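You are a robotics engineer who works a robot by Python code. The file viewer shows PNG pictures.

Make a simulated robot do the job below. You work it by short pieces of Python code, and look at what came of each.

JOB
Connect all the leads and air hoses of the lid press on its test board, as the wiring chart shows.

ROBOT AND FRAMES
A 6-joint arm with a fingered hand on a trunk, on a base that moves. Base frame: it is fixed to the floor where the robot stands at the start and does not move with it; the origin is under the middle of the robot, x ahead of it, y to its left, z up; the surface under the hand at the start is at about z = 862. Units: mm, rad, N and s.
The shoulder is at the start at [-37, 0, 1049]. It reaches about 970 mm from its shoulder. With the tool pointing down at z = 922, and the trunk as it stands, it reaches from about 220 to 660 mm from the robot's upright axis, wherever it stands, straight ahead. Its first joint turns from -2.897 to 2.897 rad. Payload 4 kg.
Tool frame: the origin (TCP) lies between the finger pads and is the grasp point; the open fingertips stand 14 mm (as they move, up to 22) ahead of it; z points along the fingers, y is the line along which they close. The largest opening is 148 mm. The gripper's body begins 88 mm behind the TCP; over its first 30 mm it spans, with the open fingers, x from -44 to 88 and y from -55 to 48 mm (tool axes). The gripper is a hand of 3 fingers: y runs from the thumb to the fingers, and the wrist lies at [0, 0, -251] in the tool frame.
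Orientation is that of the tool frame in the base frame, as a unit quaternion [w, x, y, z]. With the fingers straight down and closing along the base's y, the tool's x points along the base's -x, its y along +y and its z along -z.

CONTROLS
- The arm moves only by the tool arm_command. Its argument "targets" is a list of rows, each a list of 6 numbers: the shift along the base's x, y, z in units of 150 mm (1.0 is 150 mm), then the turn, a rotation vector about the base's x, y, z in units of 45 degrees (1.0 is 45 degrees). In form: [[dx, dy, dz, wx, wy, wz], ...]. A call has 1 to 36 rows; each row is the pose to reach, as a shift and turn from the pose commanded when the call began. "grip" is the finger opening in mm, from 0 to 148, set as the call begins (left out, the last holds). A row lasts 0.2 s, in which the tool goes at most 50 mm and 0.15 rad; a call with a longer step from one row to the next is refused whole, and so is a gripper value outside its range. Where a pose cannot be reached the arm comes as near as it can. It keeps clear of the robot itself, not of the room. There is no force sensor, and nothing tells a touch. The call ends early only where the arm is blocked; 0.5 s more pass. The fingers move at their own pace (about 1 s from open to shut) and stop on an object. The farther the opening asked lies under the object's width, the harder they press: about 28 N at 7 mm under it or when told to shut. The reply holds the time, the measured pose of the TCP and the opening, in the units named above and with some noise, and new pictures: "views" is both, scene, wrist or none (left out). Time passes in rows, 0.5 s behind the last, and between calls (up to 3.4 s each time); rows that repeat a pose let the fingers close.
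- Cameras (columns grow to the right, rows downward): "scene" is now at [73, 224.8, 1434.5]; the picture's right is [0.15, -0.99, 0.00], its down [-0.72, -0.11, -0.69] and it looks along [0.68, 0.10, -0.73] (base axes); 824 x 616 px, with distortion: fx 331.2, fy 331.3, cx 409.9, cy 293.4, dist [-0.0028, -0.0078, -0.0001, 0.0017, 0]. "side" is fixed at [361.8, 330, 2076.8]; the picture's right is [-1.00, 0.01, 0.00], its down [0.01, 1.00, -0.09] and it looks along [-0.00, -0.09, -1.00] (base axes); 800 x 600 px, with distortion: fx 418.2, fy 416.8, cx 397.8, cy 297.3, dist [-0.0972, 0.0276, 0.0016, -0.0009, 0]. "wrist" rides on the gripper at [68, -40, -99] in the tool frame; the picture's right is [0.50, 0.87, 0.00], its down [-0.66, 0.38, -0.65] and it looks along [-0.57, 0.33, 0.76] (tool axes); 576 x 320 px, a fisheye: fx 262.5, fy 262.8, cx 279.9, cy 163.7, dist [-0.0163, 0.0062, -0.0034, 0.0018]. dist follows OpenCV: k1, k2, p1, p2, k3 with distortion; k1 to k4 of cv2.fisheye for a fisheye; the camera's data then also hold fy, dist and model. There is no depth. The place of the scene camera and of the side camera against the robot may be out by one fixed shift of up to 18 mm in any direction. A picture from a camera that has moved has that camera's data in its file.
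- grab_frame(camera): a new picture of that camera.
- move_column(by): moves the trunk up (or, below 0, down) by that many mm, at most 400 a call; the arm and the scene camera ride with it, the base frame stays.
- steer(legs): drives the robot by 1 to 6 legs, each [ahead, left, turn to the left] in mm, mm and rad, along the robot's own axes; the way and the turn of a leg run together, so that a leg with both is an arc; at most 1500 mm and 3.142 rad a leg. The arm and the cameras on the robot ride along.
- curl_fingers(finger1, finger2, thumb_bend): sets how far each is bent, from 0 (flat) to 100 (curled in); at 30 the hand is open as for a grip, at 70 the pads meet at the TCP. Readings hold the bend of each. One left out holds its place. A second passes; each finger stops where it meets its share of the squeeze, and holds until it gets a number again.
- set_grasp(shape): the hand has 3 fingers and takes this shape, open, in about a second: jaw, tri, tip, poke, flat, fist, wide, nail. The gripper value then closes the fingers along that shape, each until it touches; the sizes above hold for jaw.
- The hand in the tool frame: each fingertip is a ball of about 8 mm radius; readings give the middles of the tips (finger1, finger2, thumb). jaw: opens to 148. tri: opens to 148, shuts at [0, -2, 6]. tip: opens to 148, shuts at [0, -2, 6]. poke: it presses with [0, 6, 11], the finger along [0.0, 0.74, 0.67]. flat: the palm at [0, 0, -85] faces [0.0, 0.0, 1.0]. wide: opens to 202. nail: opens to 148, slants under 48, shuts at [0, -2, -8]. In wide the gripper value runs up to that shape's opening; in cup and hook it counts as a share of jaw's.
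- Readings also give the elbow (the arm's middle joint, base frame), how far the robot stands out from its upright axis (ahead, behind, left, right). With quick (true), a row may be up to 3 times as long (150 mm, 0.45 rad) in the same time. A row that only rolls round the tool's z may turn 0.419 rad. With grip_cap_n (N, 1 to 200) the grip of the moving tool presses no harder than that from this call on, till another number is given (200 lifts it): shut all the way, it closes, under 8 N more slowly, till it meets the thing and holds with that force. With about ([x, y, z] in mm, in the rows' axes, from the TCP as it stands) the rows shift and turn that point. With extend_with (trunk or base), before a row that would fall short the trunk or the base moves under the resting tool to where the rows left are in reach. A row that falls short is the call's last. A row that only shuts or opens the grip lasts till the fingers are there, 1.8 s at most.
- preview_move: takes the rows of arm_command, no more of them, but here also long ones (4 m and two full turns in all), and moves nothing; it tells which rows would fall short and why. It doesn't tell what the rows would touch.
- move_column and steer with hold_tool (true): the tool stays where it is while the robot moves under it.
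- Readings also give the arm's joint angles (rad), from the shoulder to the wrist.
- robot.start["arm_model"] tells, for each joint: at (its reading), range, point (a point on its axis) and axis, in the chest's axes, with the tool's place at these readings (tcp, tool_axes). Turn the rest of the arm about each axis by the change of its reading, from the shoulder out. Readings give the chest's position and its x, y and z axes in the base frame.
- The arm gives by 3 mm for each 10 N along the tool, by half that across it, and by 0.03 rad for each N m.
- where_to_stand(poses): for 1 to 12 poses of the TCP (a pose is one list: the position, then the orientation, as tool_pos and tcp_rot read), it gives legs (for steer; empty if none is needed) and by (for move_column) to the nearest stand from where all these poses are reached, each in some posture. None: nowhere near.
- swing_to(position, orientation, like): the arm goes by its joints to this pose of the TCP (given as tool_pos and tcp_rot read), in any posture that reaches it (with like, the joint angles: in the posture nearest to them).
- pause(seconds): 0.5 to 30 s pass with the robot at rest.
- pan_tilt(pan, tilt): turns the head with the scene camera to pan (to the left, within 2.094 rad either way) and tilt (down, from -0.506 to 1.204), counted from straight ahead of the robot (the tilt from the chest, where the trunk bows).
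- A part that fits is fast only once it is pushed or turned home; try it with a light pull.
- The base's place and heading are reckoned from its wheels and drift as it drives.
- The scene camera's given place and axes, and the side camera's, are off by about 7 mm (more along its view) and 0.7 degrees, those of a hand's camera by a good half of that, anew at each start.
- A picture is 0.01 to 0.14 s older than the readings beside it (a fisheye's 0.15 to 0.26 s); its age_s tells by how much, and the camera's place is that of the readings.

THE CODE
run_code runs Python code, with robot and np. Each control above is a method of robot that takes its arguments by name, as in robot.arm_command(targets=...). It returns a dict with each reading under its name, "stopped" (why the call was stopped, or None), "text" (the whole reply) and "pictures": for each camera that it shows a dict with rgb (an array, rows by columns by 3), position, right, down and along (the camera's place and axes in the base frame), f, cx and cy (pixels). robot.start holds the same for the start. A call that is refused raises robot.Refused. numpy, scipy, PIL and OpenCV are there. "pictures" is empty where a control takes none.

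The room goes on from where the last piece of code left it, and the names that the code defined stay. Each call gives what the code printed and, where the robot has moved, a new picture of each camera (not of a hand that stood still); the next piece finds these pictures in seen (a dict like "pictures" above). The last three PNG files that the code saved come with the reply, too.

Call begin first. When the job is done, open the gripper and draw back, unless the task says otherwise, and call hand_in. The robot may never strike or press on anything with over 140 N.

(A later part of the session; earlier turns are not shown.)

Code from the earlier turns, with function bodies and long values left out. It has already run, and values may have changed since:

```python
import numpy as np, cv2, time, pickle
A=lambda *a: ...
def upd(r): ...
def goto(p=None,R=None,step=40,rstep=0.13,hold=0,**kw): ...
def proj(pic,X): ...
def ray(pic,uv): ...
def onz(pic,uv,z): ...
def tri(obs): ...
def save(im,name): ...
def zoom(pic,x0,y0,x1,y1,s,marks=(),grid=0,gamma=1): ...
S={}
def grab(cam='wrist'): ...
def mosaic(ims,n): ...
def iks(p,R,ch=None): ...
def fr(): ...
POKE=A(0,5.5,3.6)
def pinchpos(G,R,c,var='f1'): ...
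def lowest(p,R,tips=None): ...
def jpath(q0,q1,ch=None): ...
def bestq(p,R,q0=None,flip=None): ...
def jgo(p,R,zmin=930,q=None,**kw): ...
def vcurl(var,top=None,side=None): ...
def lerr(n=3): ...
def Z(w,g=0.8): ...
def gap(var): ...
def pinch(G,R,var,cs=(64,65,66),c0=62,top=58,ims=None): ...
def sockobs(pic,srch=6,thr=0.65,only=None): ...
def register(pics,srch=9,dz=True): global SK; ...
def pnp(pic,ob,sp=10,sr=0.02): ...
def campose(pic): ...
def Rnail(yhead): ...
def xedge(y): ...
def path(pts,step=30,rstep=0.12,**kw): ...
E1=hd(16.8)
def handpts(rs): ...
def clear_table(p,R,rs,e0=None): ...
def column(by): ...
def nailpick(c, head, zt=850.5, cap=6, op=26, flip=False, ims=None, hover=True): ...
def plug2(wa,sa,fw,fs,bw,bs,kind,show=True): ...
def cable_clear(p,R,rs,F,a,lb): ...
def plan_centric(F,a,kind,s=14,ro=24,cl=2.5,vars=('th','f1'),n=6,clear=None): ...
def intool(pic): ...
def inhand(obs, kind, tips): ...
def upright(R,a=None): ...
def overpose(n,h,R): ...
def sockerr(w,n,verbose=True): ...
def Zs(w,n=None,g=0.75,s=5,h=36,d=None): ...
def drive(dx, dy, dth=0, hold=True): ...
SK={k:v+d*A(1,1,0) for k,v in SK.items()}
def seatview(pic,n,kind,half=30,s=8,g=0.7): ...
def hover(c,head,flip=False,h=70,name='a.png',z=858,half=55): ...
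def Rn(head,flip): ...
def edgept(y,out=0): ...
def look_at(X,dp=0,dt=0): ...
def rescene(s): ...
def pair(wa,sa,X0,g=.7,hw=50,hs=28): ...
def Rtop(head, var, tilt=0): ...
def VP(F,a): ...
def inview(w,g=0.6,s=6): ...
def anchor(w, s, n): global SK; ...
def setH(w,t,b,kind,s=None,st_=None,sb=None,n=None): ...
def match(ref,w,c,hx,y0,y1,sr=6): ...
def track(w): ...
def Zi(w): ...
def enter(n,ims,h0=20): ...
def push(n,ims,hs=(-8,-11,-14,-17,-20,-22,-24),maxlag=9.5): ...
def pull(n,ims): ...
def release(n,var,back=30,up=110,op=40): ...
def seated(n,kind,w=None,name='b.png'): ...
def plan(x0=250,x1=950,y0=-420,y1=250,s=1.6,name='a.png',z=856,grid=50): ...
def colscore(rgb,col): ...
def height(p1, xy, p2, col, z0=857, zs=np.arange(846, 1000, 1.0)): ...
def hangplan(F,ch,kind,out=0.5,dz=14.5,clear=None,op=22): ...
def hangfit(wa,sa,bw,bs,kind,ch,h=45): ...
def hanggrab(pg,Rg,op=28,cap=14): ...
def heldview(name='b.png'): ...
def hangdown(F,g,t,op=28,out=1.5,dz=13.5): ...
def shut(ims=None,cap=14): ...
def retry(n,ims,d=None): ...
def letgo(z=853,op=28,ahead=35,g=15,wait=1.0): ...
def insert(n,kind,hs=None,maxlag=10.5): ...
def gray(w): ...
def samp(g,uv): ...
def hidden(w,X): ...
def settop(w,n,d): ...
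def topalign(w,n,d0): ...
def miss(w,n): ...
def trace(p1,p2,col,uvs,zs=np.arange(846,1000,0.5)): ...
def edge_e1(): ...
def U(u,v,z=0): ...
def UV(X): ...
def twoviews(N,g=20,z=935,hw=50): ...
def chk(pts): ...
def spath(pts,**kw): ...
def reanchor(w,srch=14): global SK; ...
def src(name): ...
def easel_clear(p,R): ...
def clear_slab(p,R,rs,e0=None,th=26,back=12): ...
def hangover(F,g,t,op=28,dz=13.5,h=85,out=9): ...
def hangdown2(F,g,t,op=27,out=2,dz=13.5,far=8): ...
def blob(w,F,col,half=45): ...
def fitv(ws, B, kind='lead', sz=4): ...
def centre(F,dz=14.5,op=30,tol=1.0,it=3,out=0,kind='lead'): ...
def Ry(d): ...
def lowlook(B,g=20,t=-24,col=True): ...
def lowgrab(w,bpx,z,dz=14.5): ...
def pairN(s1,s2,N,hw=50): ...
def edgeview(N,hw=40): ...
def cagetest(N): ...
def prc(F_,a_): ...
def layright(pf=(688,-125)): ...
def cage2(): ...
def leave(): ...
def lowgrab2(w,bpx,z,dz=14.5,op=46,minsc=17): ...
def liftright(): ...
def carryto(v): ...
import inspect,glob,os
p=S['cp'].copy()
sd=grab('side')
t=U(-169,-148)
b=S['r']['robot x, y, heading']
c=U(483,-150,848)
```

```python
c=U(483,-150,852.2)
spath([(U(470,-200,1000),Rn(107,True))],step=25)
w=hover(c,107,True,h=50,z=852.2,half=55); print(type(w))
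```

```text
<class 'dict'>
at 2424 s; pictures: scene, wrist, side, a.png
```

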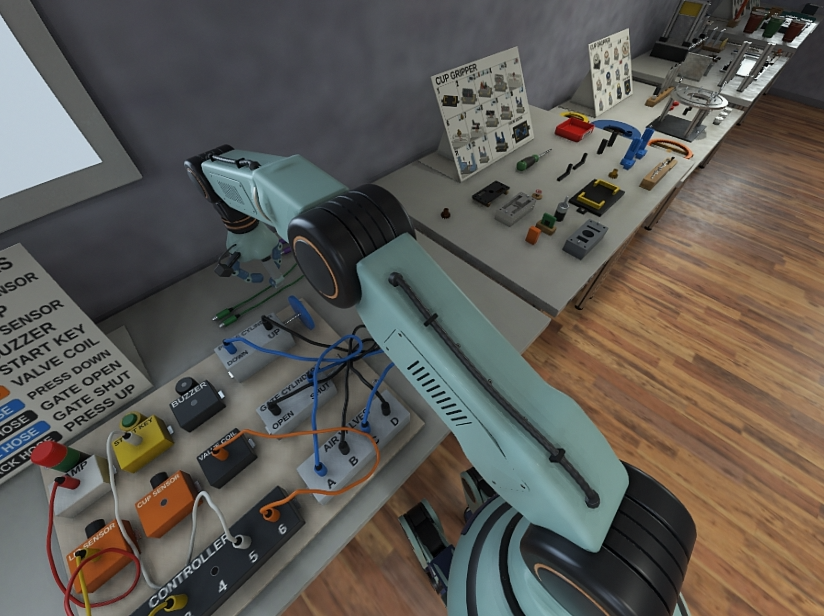

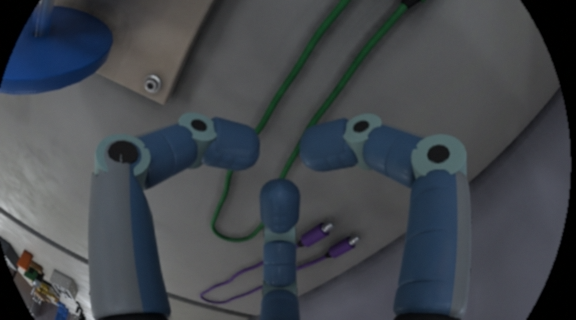

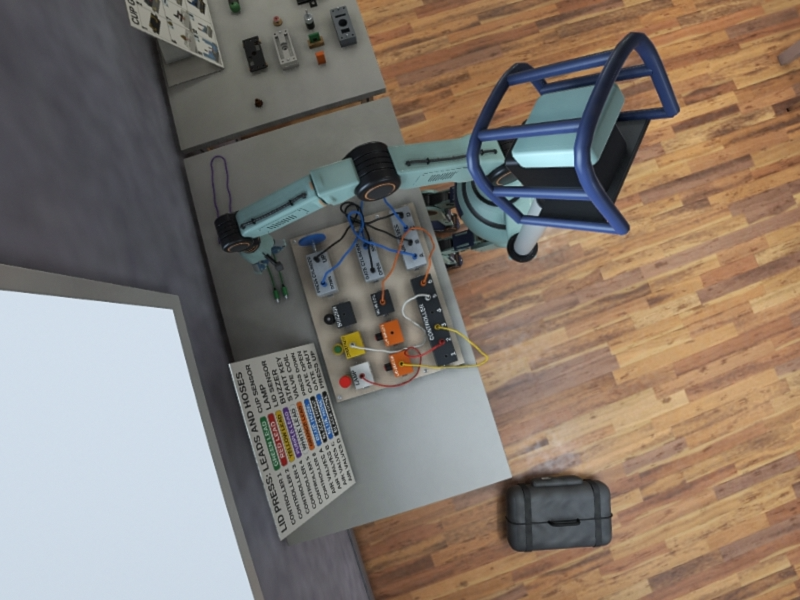

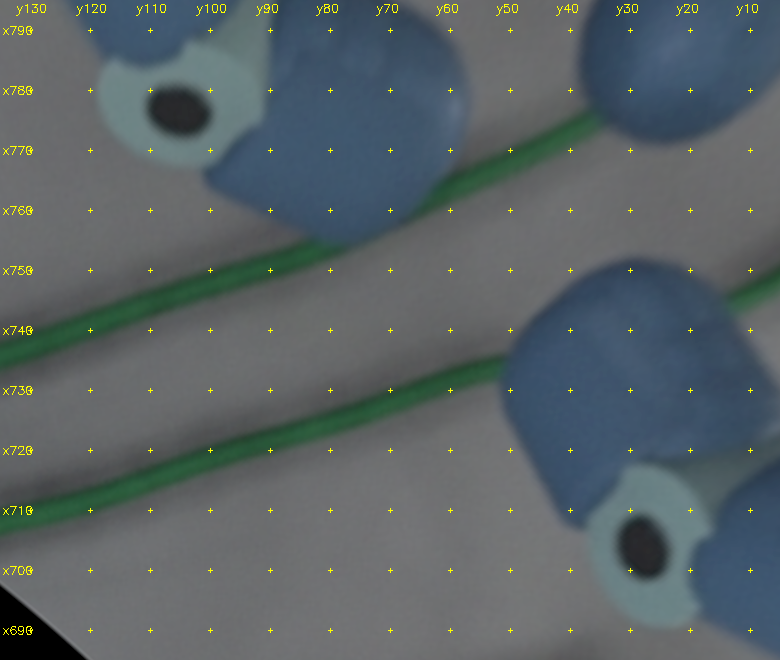

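```python
print(onz(w,(410,3),856))
ims=[]; nailpick(A(724,80),107.5,zt=848,flip=True,op=20,cap=7,ims=ims)
goto(S['cp']+A(0,0,24),step=8,hold=2); ims.append(Z(grab())); fr(); save(mosaic(ims,3),'a.png')
```

```text
[726.38 173.69 856.  ]
e [ 0.07 -1.29 -0.47] down [-1.09  2.15  2.4 ]
r [18.   17.53 17.9 ] z [-8.  -7.9 -7.7] bend [70.0, 70.0, 58.0] world z [858.43 858.3  858.07]
width 0.2
r [9.69 9.52 9.  ] z [-6.4 -7.1 -6.6] bend [73.0, 74.0, 64.0] world z [857.11 857.82 857.27]
r [8.04 8.71 9.  ] z [-6.7 -6.6 -6.6] bend [74.0, 74.0, 64.0] world z [880.11 880.   879.99]
at 2432 s; pictures: scene, wrist, side, a.png
```

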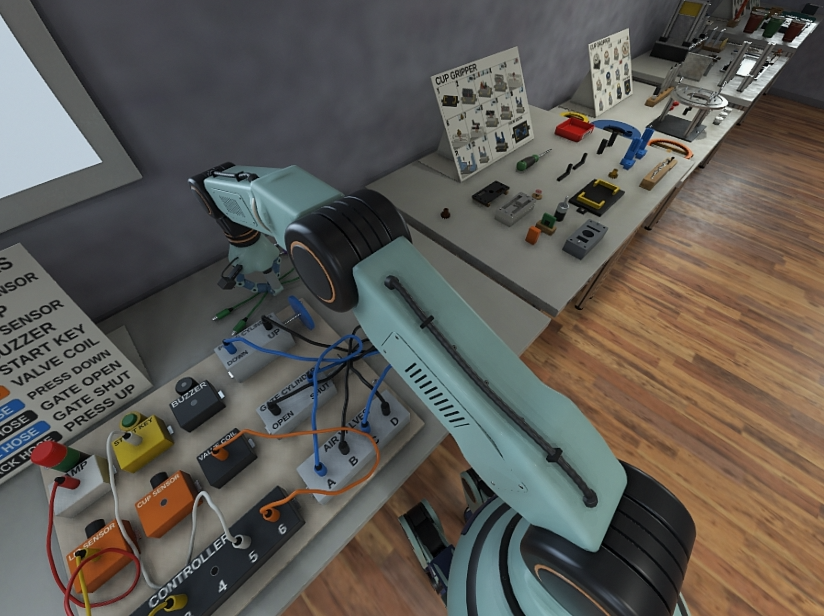

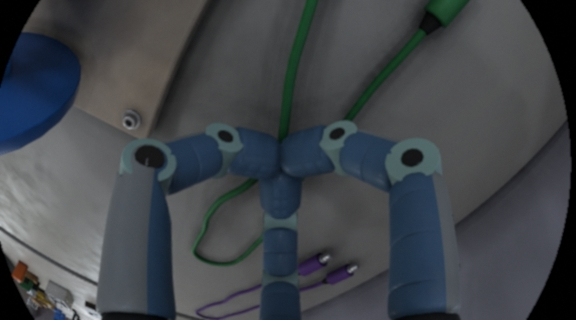

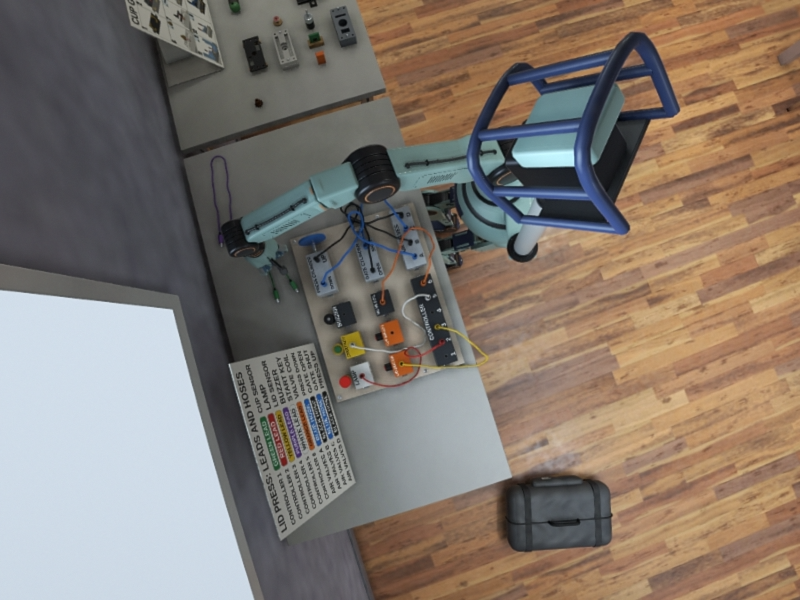

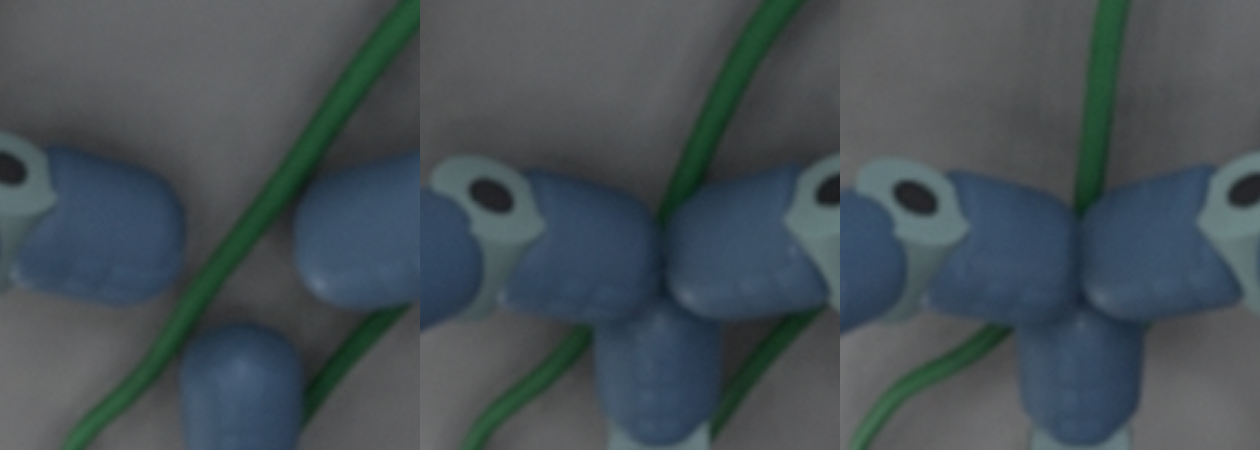

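```python
spath([(U(470,-150,940),Rn(107,True)),(U(455,-200,1000),Rn(95,True)),(U(425,-290,1050),Rn(55,True)),(U(380,-360,1110),Rn(17,True))],step=12); goto(hold=2); fr()
sd=grab('side'); save(zoom(sd,170,90,400,320,4,grid=20,gamma=0.8),'b.png')
```

```text
r [8.04 8.71 9.  ] z [-6.7 -6.6 -6.6] bend [74.0, 74.0, 64.0] world z [1116.43 1116.33 1116.24]
at 2439 s; pictures: scene, wrist, side, b.png
```

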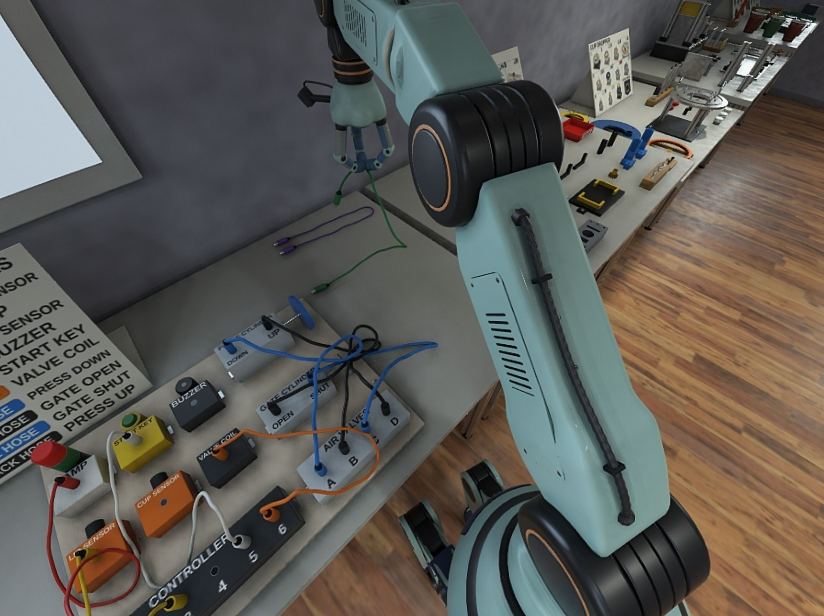

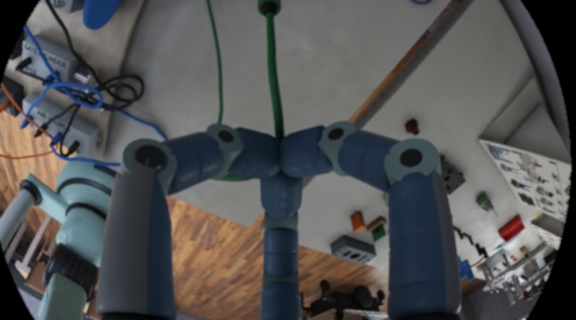

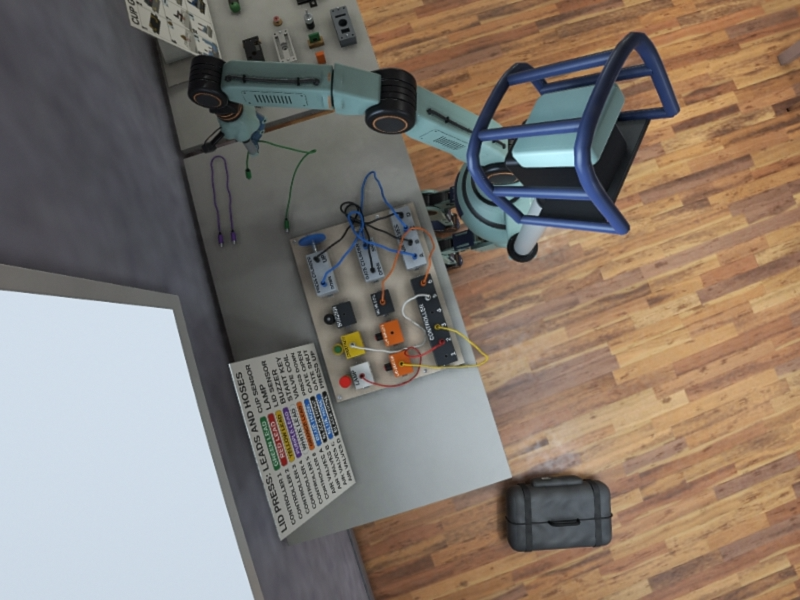

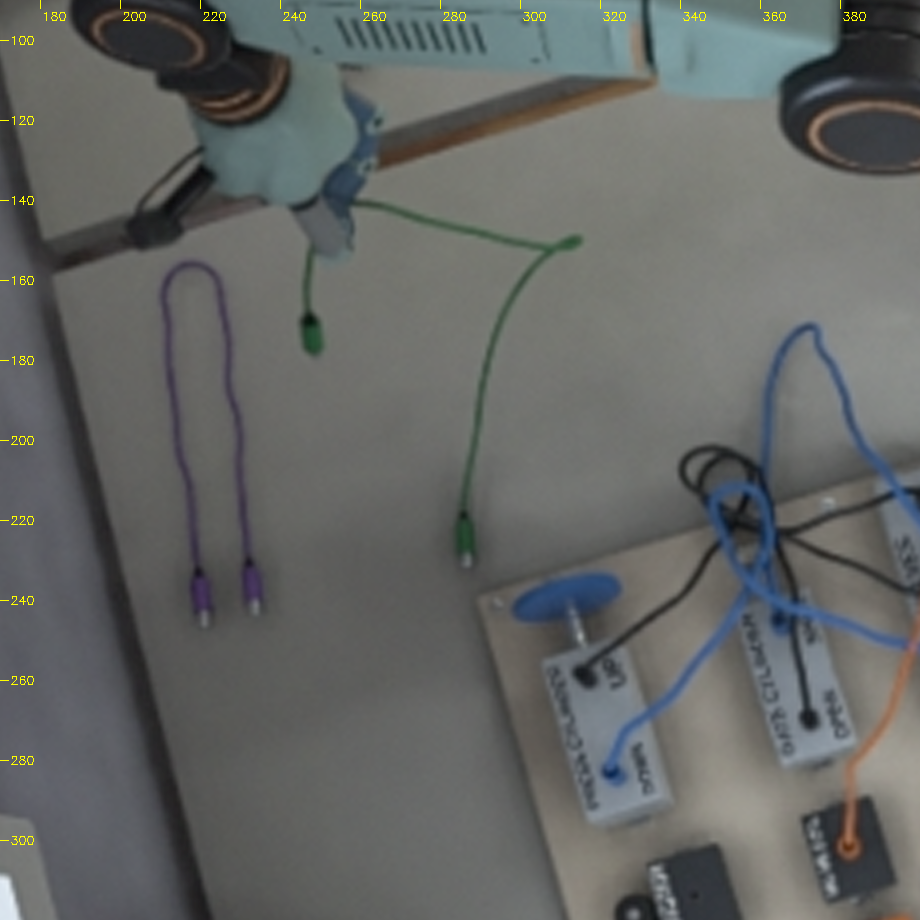

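```python
R1=Rn(17,True)
spath([(A(665,-170,1220),Ry(-12)@R1),(A(630,-175,1300),Ry(-22)@R1)],step=12)
b=S['r']['robot x, y, heading']; drive(30-b[0],-120-b[1],hold=False)
spath([(A(485,-190,1370),Ry(-28)@R1)],step=12); goto(hold=3); fr(); print(S['p'])
```

```text
[30.2, -119.5, 0.008] [547.0, -173.7, 1299.4] [0.157, 0.106, 0.0, 0.997, 0.08, 1.478, 1.14]
r [8.04 8.71 9.  ] z [-6.7 -6.6 -6.6] bend [74.0, 74.0, 64.0] world z [1379.56 1373.29 1374.42]
[ 482.2 -189.6 1369.9]
at 2448 s; pictures: scene, wrist, side
```

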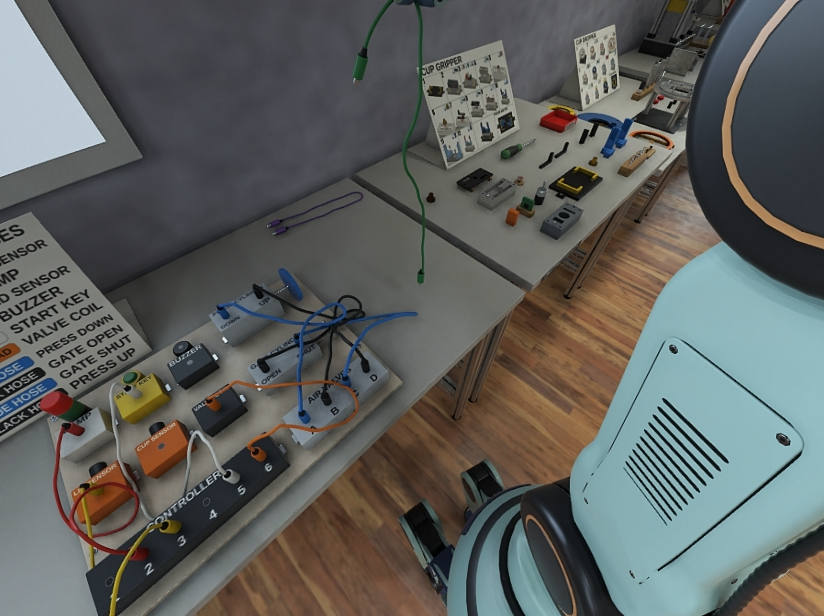

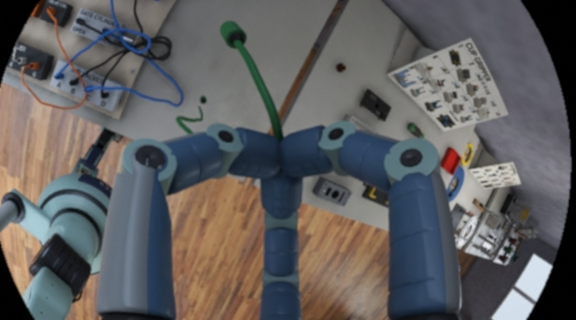

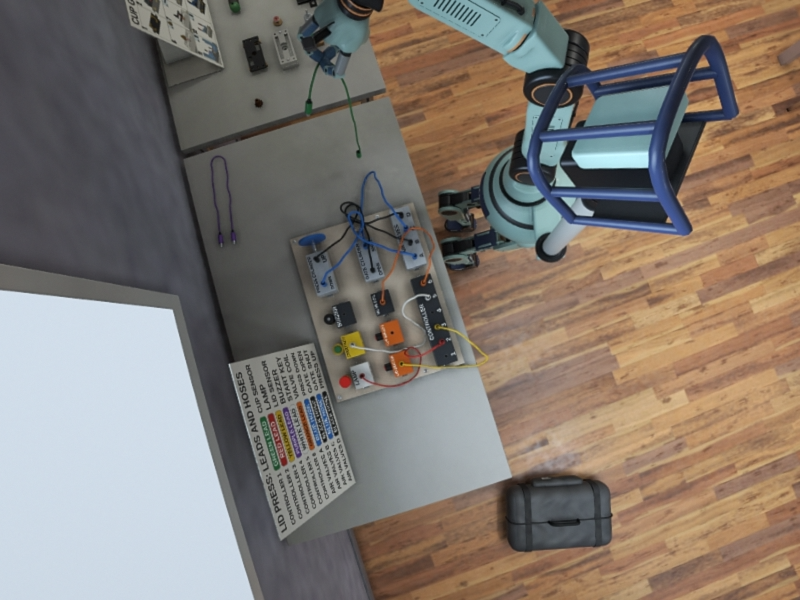

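```python
s=grab('scene'); sd=grab('side'); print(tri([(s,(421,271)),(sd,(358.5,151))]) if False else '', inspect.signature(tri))
drive(0,-55,hold=False); drive(-235,0,hold=False); print(S['p'])
layright(pf=(660,-133))
```

```text
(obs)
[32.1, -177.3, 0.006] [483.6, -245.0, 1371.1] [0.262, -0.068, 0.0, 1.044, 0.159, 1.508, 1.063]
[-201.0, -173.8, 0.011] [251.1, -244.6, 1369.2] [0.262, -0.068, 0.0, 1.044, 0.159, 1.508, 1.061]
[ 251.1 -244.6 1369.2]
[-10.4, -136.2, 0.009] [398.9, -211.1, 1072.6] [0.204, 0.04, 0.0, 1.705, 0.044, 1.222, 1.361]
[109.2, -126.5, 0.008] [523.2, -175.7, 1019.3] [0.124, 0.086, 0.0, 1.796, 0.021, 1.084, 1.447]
at 2480 s; pictures: scene, wrist, side, b.png
```

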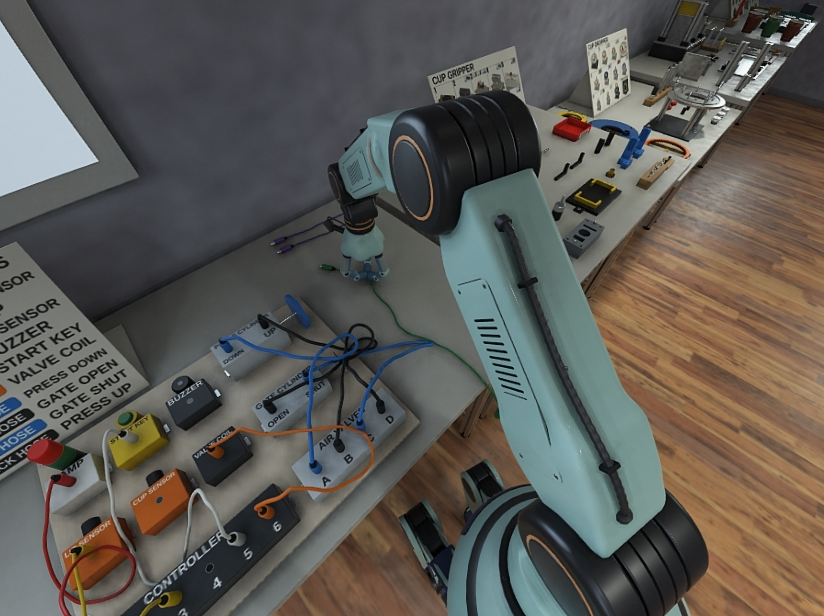

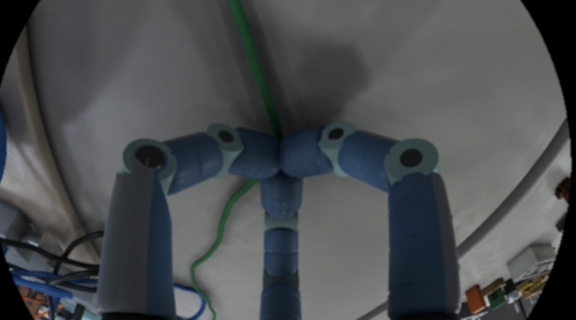

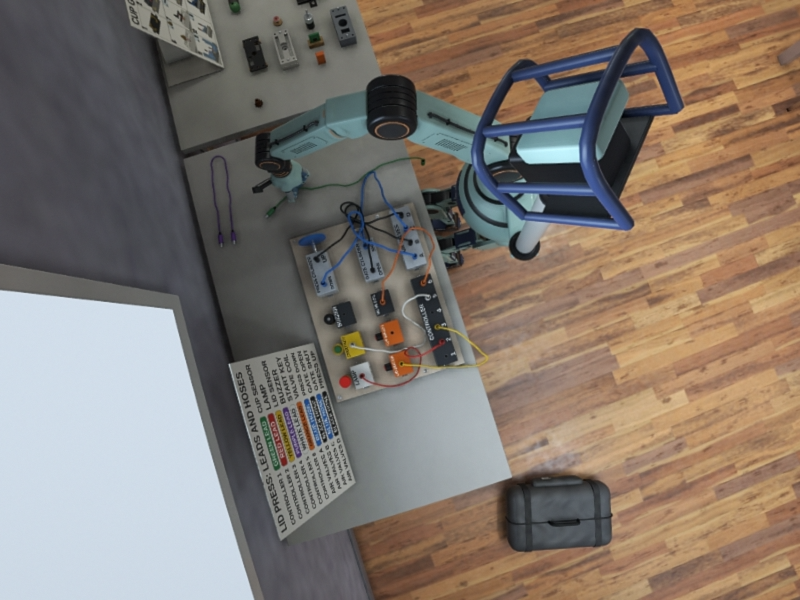

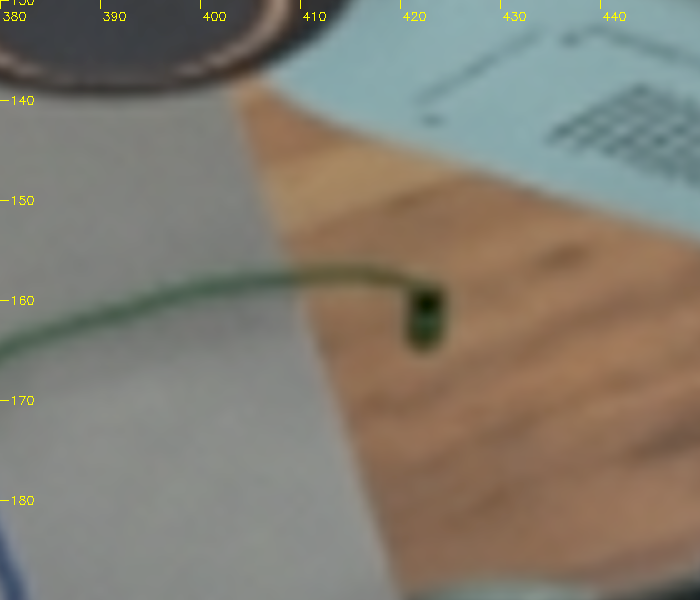

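```python
s=grab('scene'); sd=grab('side'); save(zoom(s,460,360,520,430,11,grid=10,gamma=0.7),'a.png')
for z in (830,815,800,785,770):
    X=onz(sd,(422.7-1.8,160-1.7),z); print(z,UV(X),proj(s,X))
```

```text
830 [ -34.9 -287.8  830. ] [[493.61 396.95]]
815 [ -37.7 -293.6  815. ] [[495.02 398.87]]
800 [ -40.4 -299.4  800. ] [[496.37 400.72]]
785 [ -43.2 -305.2  785. ] [[497.67 402.5 ]]
770 [ -45.9 -311.   770. ] [[498.92 404.2 ]]
at 2480 s; pictures: a.png
```

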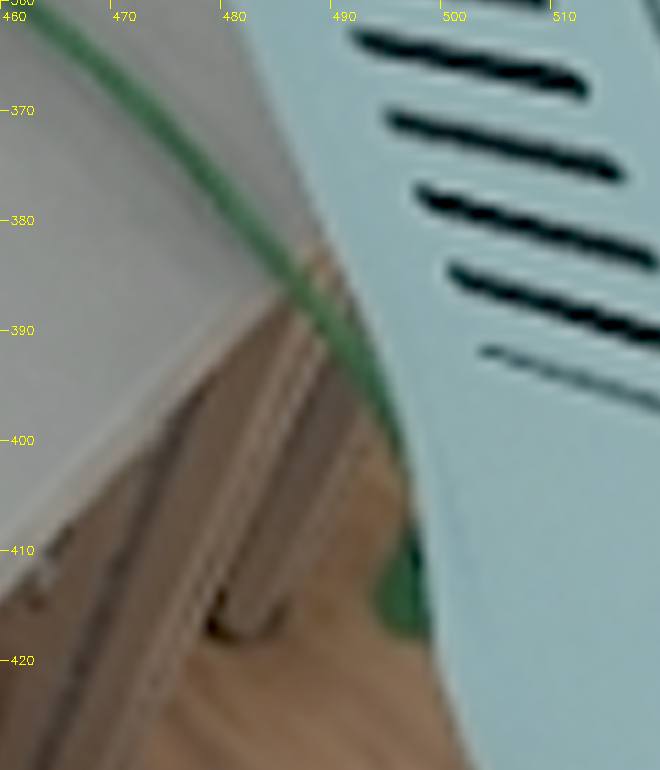

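```python
for u in (-38,-42,-46):
    C,d=ray(s,(499.5,408.5)); d=d[0]; t=(edge_e1()+u-C@E1)/(d@E1); print(UV(C+t*d))
goto(S['cp']+A(10,2,0),step=4,hold=2)
cage2()
```

```text
[ -38.  -408.9  541. ]
[ -42.  -378.7  607. ]
[ -46.  -348.6  673. ]
at 2489 s; pictures: scene, wrist, side, a.png, b.png
```

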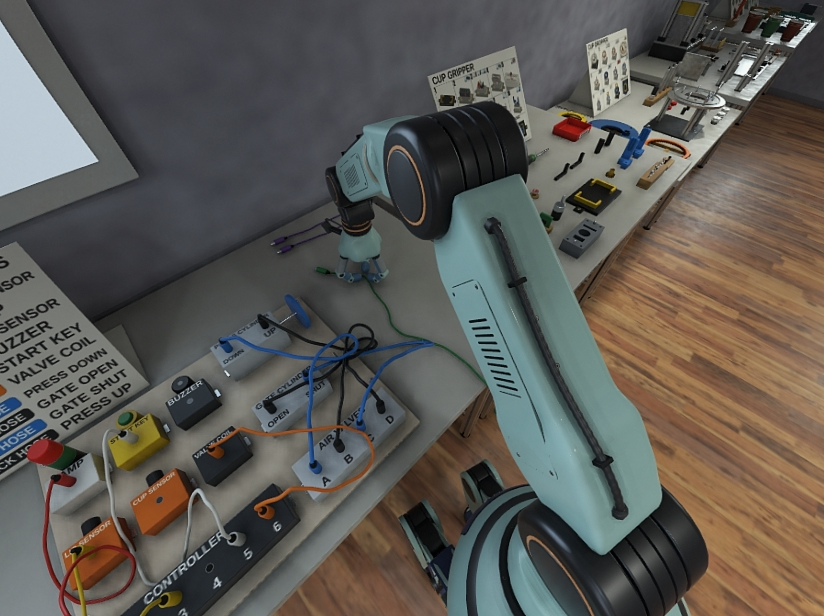

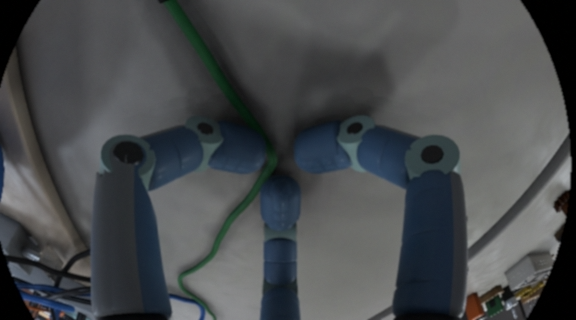

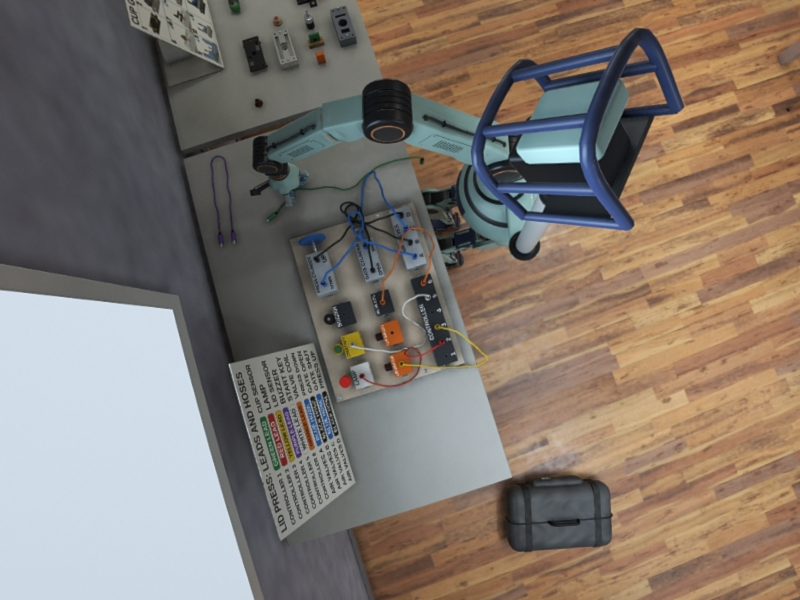

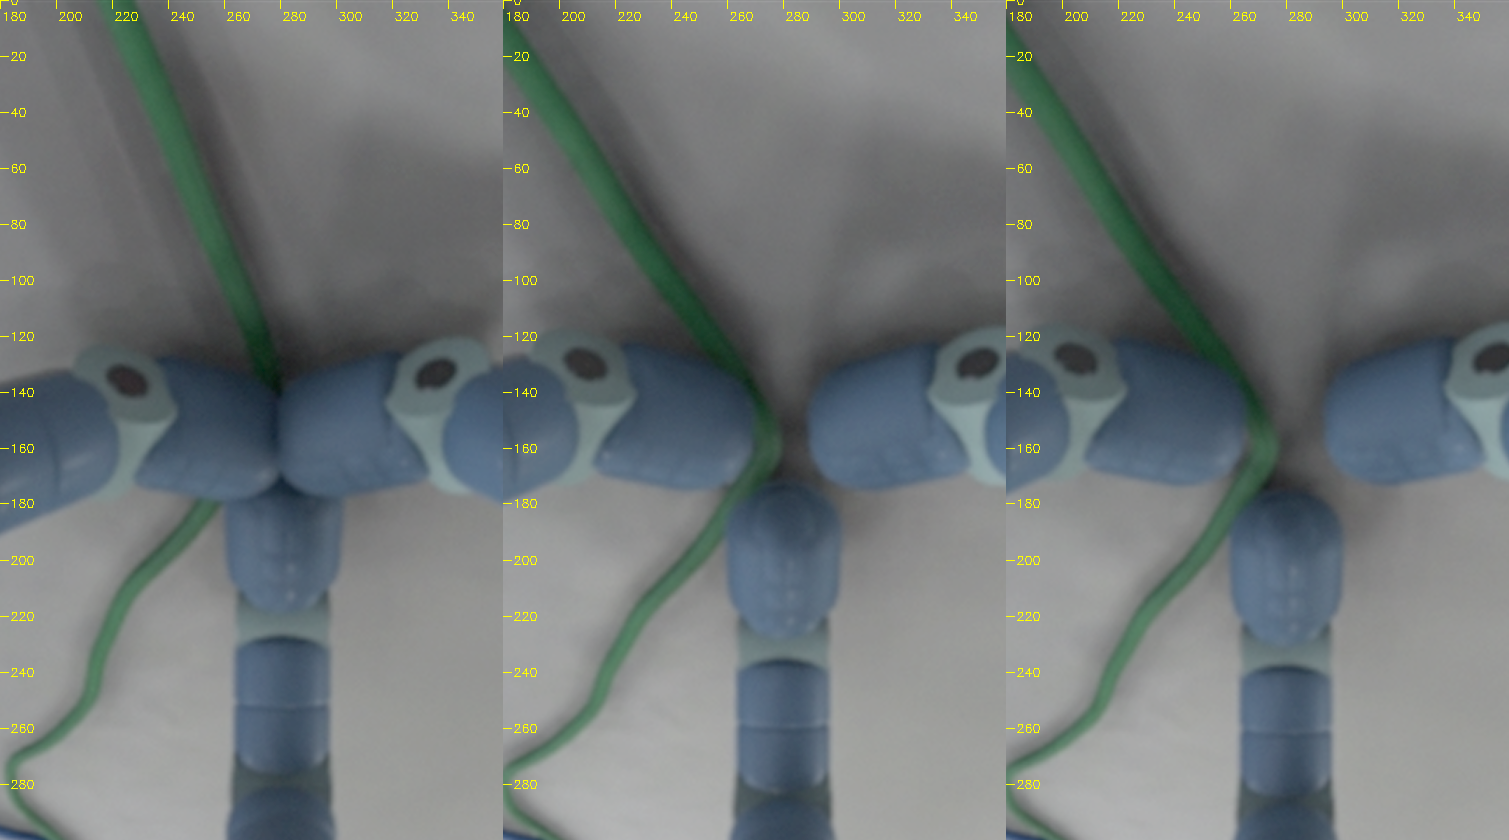

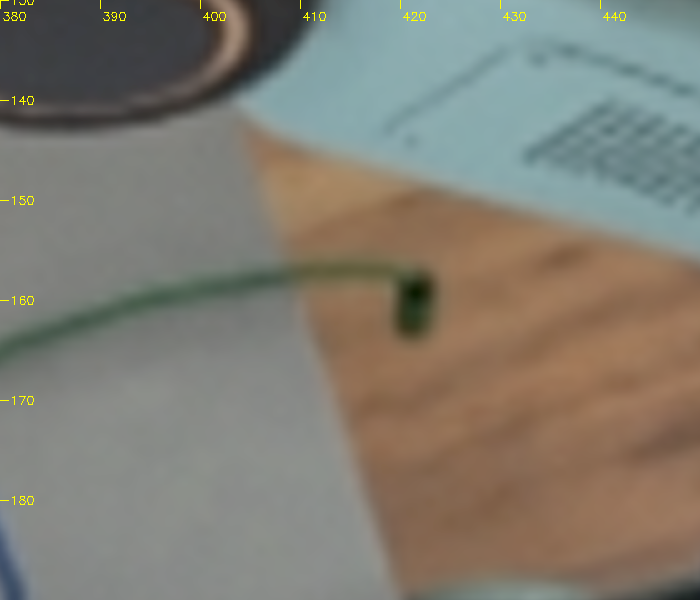

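```python
p=S['cp'].copy(); goto(grip=22,hold=3); w0=grab(); goto(p+A(0,0,10),step=3,hold=2); w1=grab(); upd(robot.pause(seconds=3)); w2=grab()
save(np.hstack([zoom(w_,140,0,360,300,2.2,grid=20,gamma=0.6) for w_ in (w0,w1,w2)]),'a.png')
sd=grab('side'); save(zoom(sd,380,130,450,190,10,grid=10,gamma=0.8),'b.png')
```

```text
at 2495 s; pictures: scene, wrist, side, a.png, b.png
```

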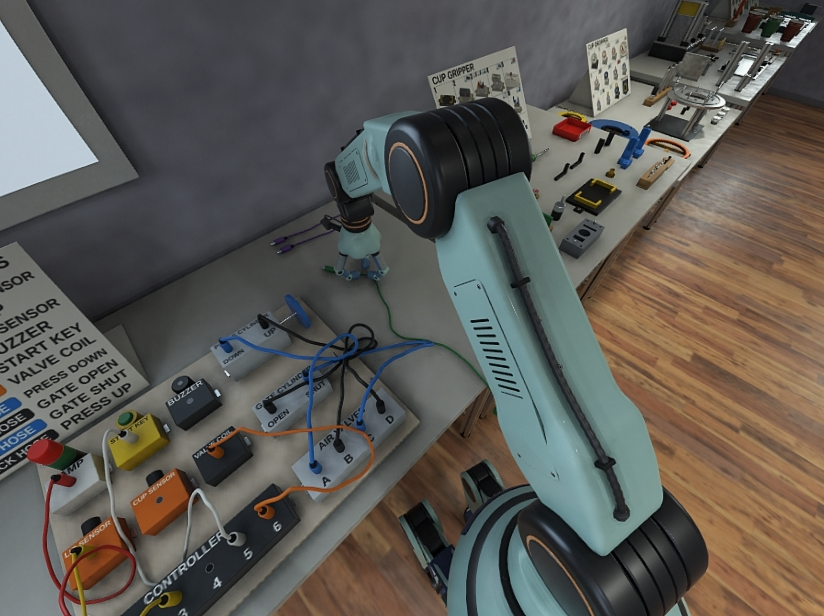

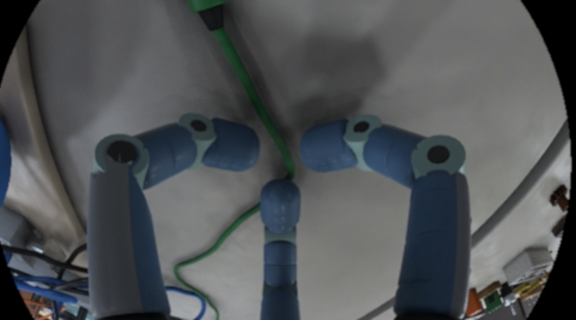

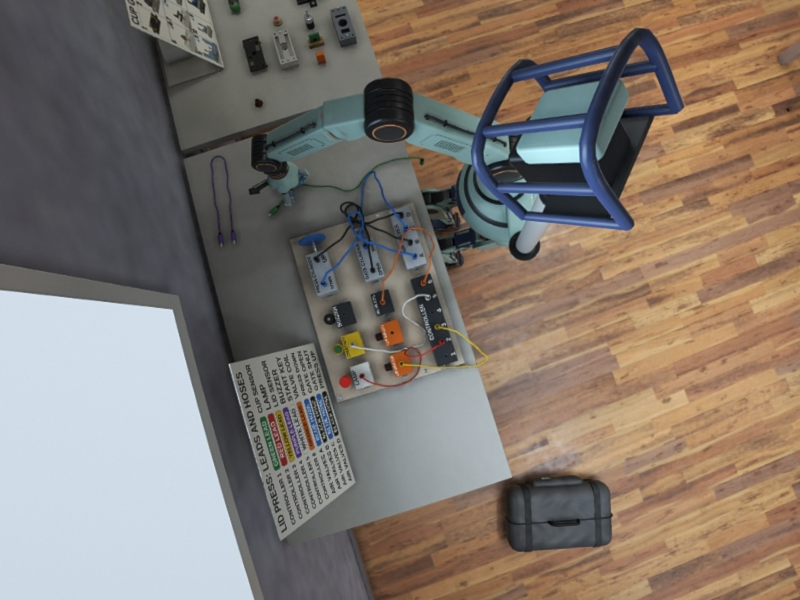

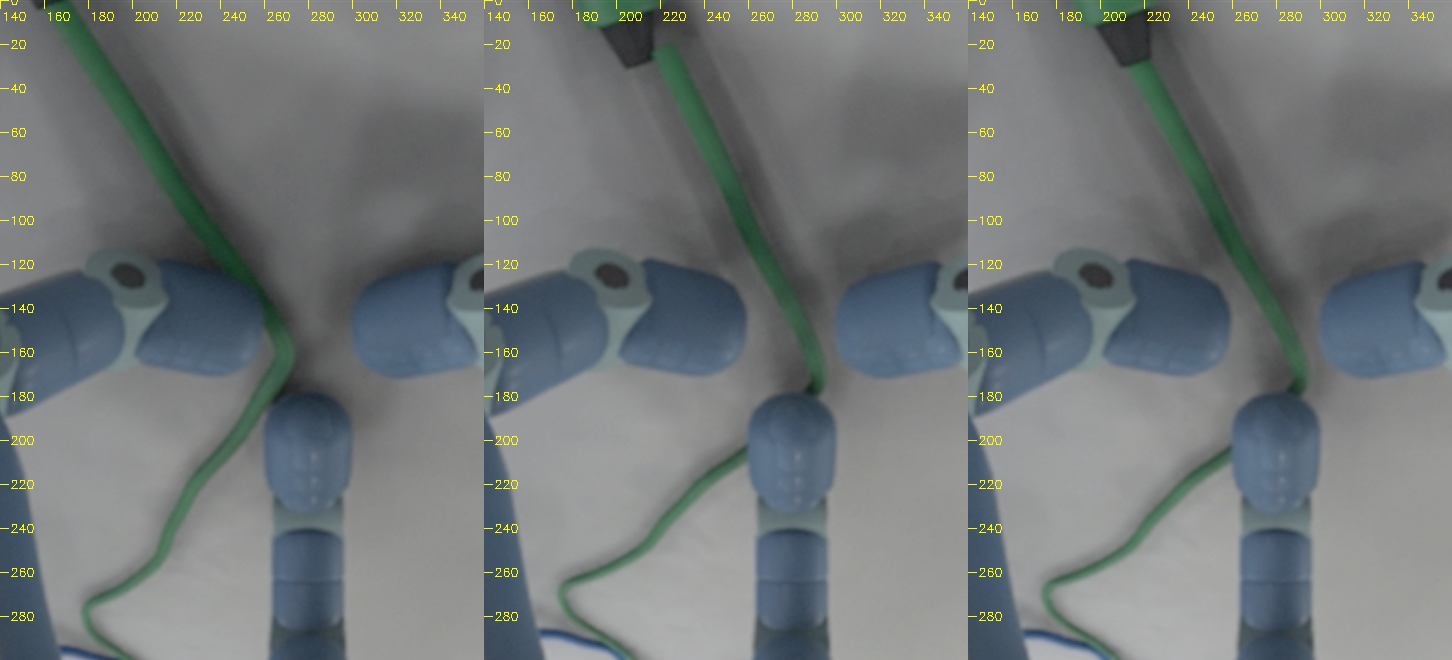

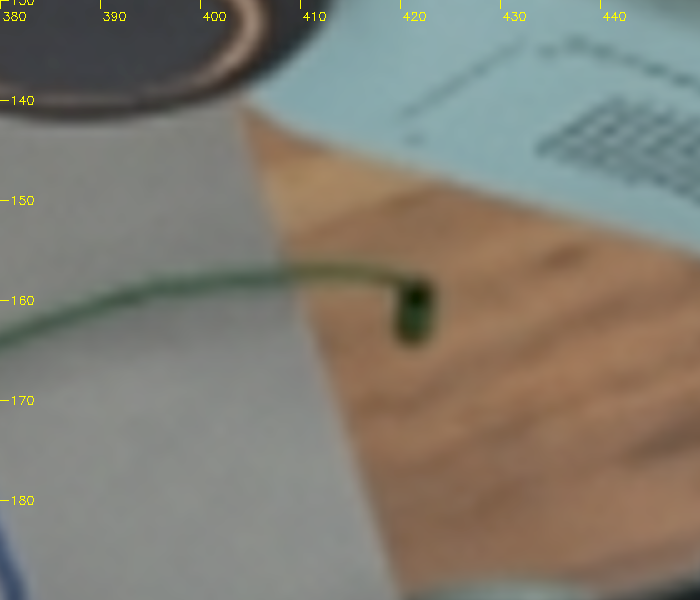

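```python
s1,s2=leave()
sd=grab('side'); save(zoom(sd,380,130,450,190,10,grid=10,gamma=0.8),'b.png')
```

```text
[-222.6, -217.0, 0.007] [150.6, -288.4, 1059.8] [0.271, -0.143, 0.0, 1.984, 0.169, 0.984, -0.634]
at 2506 s; pictures: scene, wrist, side, a.png, b.png
```

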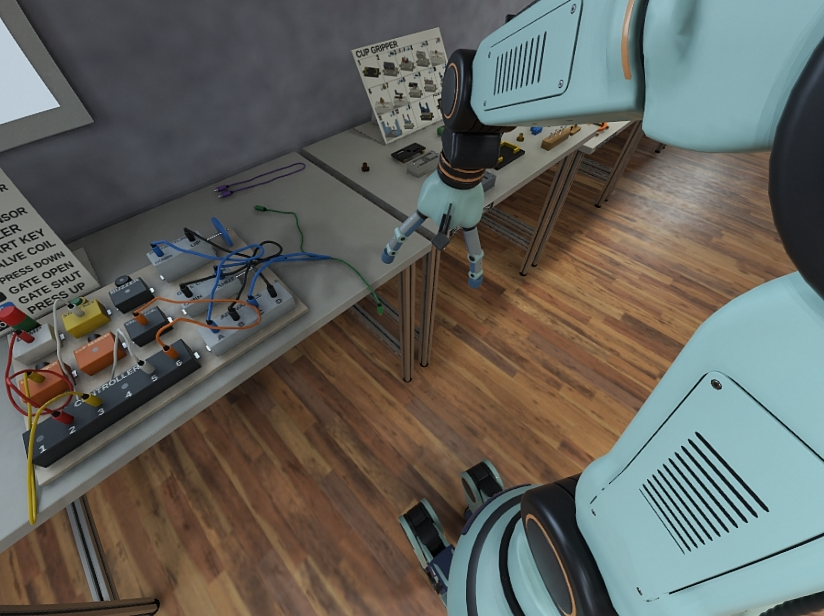

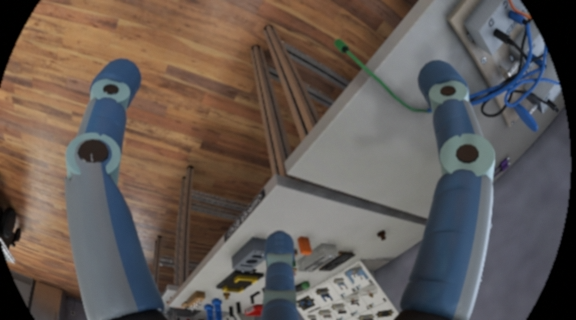

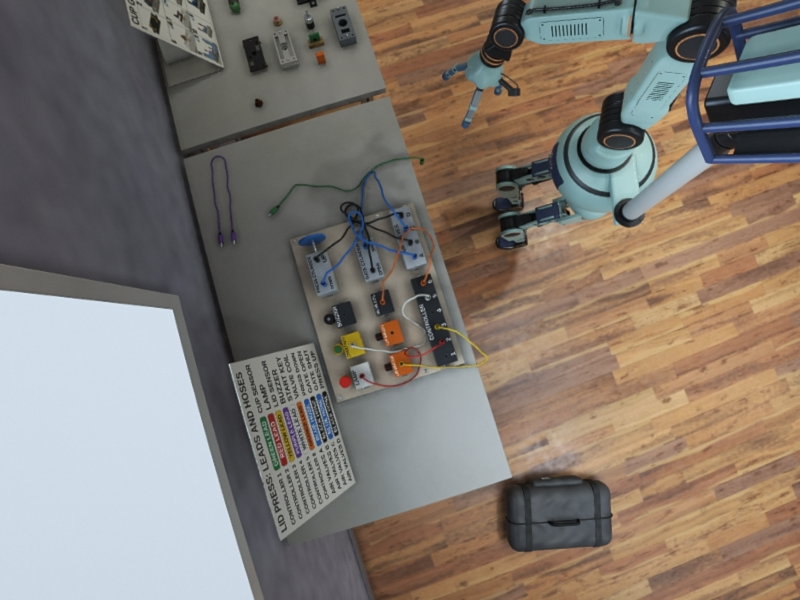

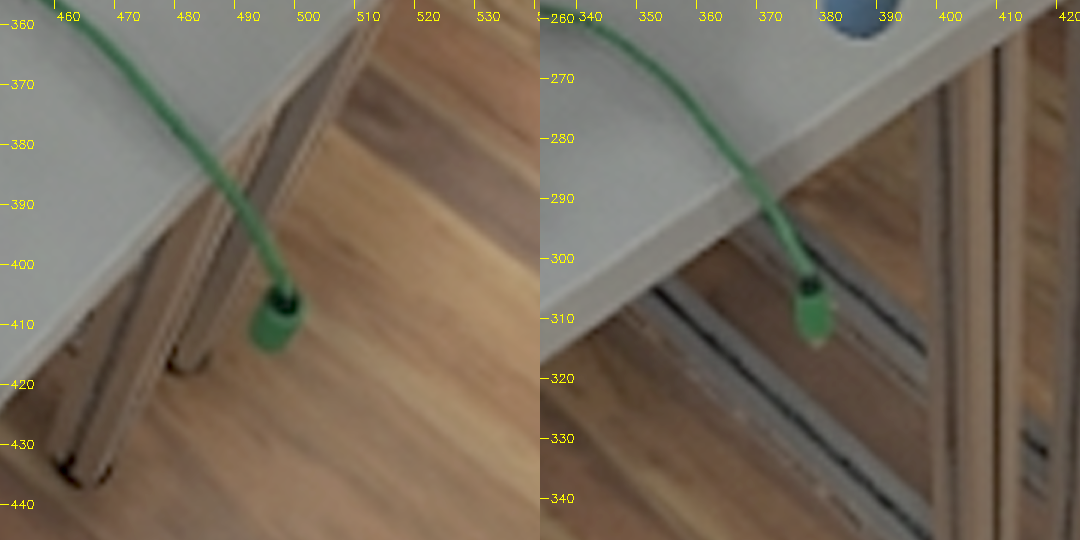

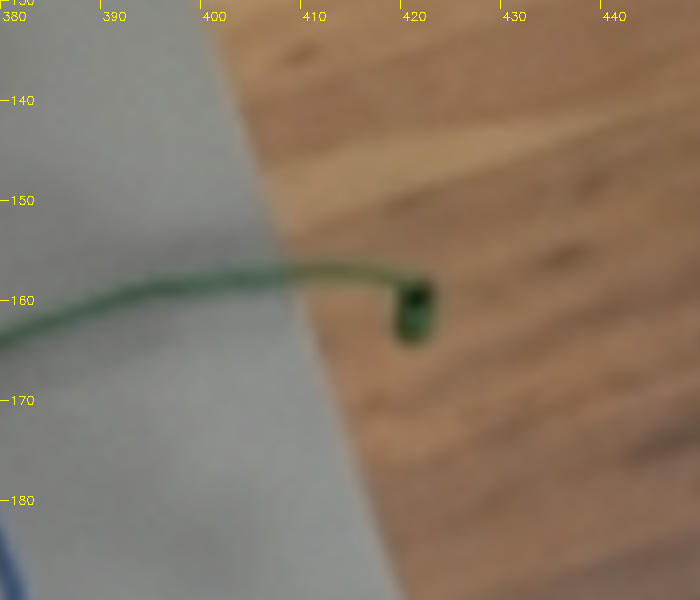

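```python
r=tri([(s1,(498.2,406.7)),(s2,(379,305.4))]); print(r); B=r[0] if isinstance(r,tuple) else r; print(UV(B))
w=grab(); print(proj(w,B))
save(zoom(sd,330,140,430,220,9,grid=10,gamma=0.8),'b.png')
w=lowlook(B,g=12,t=-12,col=False)
```

```text
(array([ 267.72, -214.94,  817.17]), array([0.77, 0.77]))
[ -50.9 -283.1  817.2]
[[347.84  45.8 ]]
uv [ -50.9 -283.1  817.2] clear 23.4
[array([ 0.03,  0.46,  1.92,  0.14,  0.38, -0.36]), array([ 0.07,  0.32,  2.1 ,  0.2 ,  0.35, -0.45])]
at 2510 s; pictures: scene, wrist, side, b.png, a.png
```

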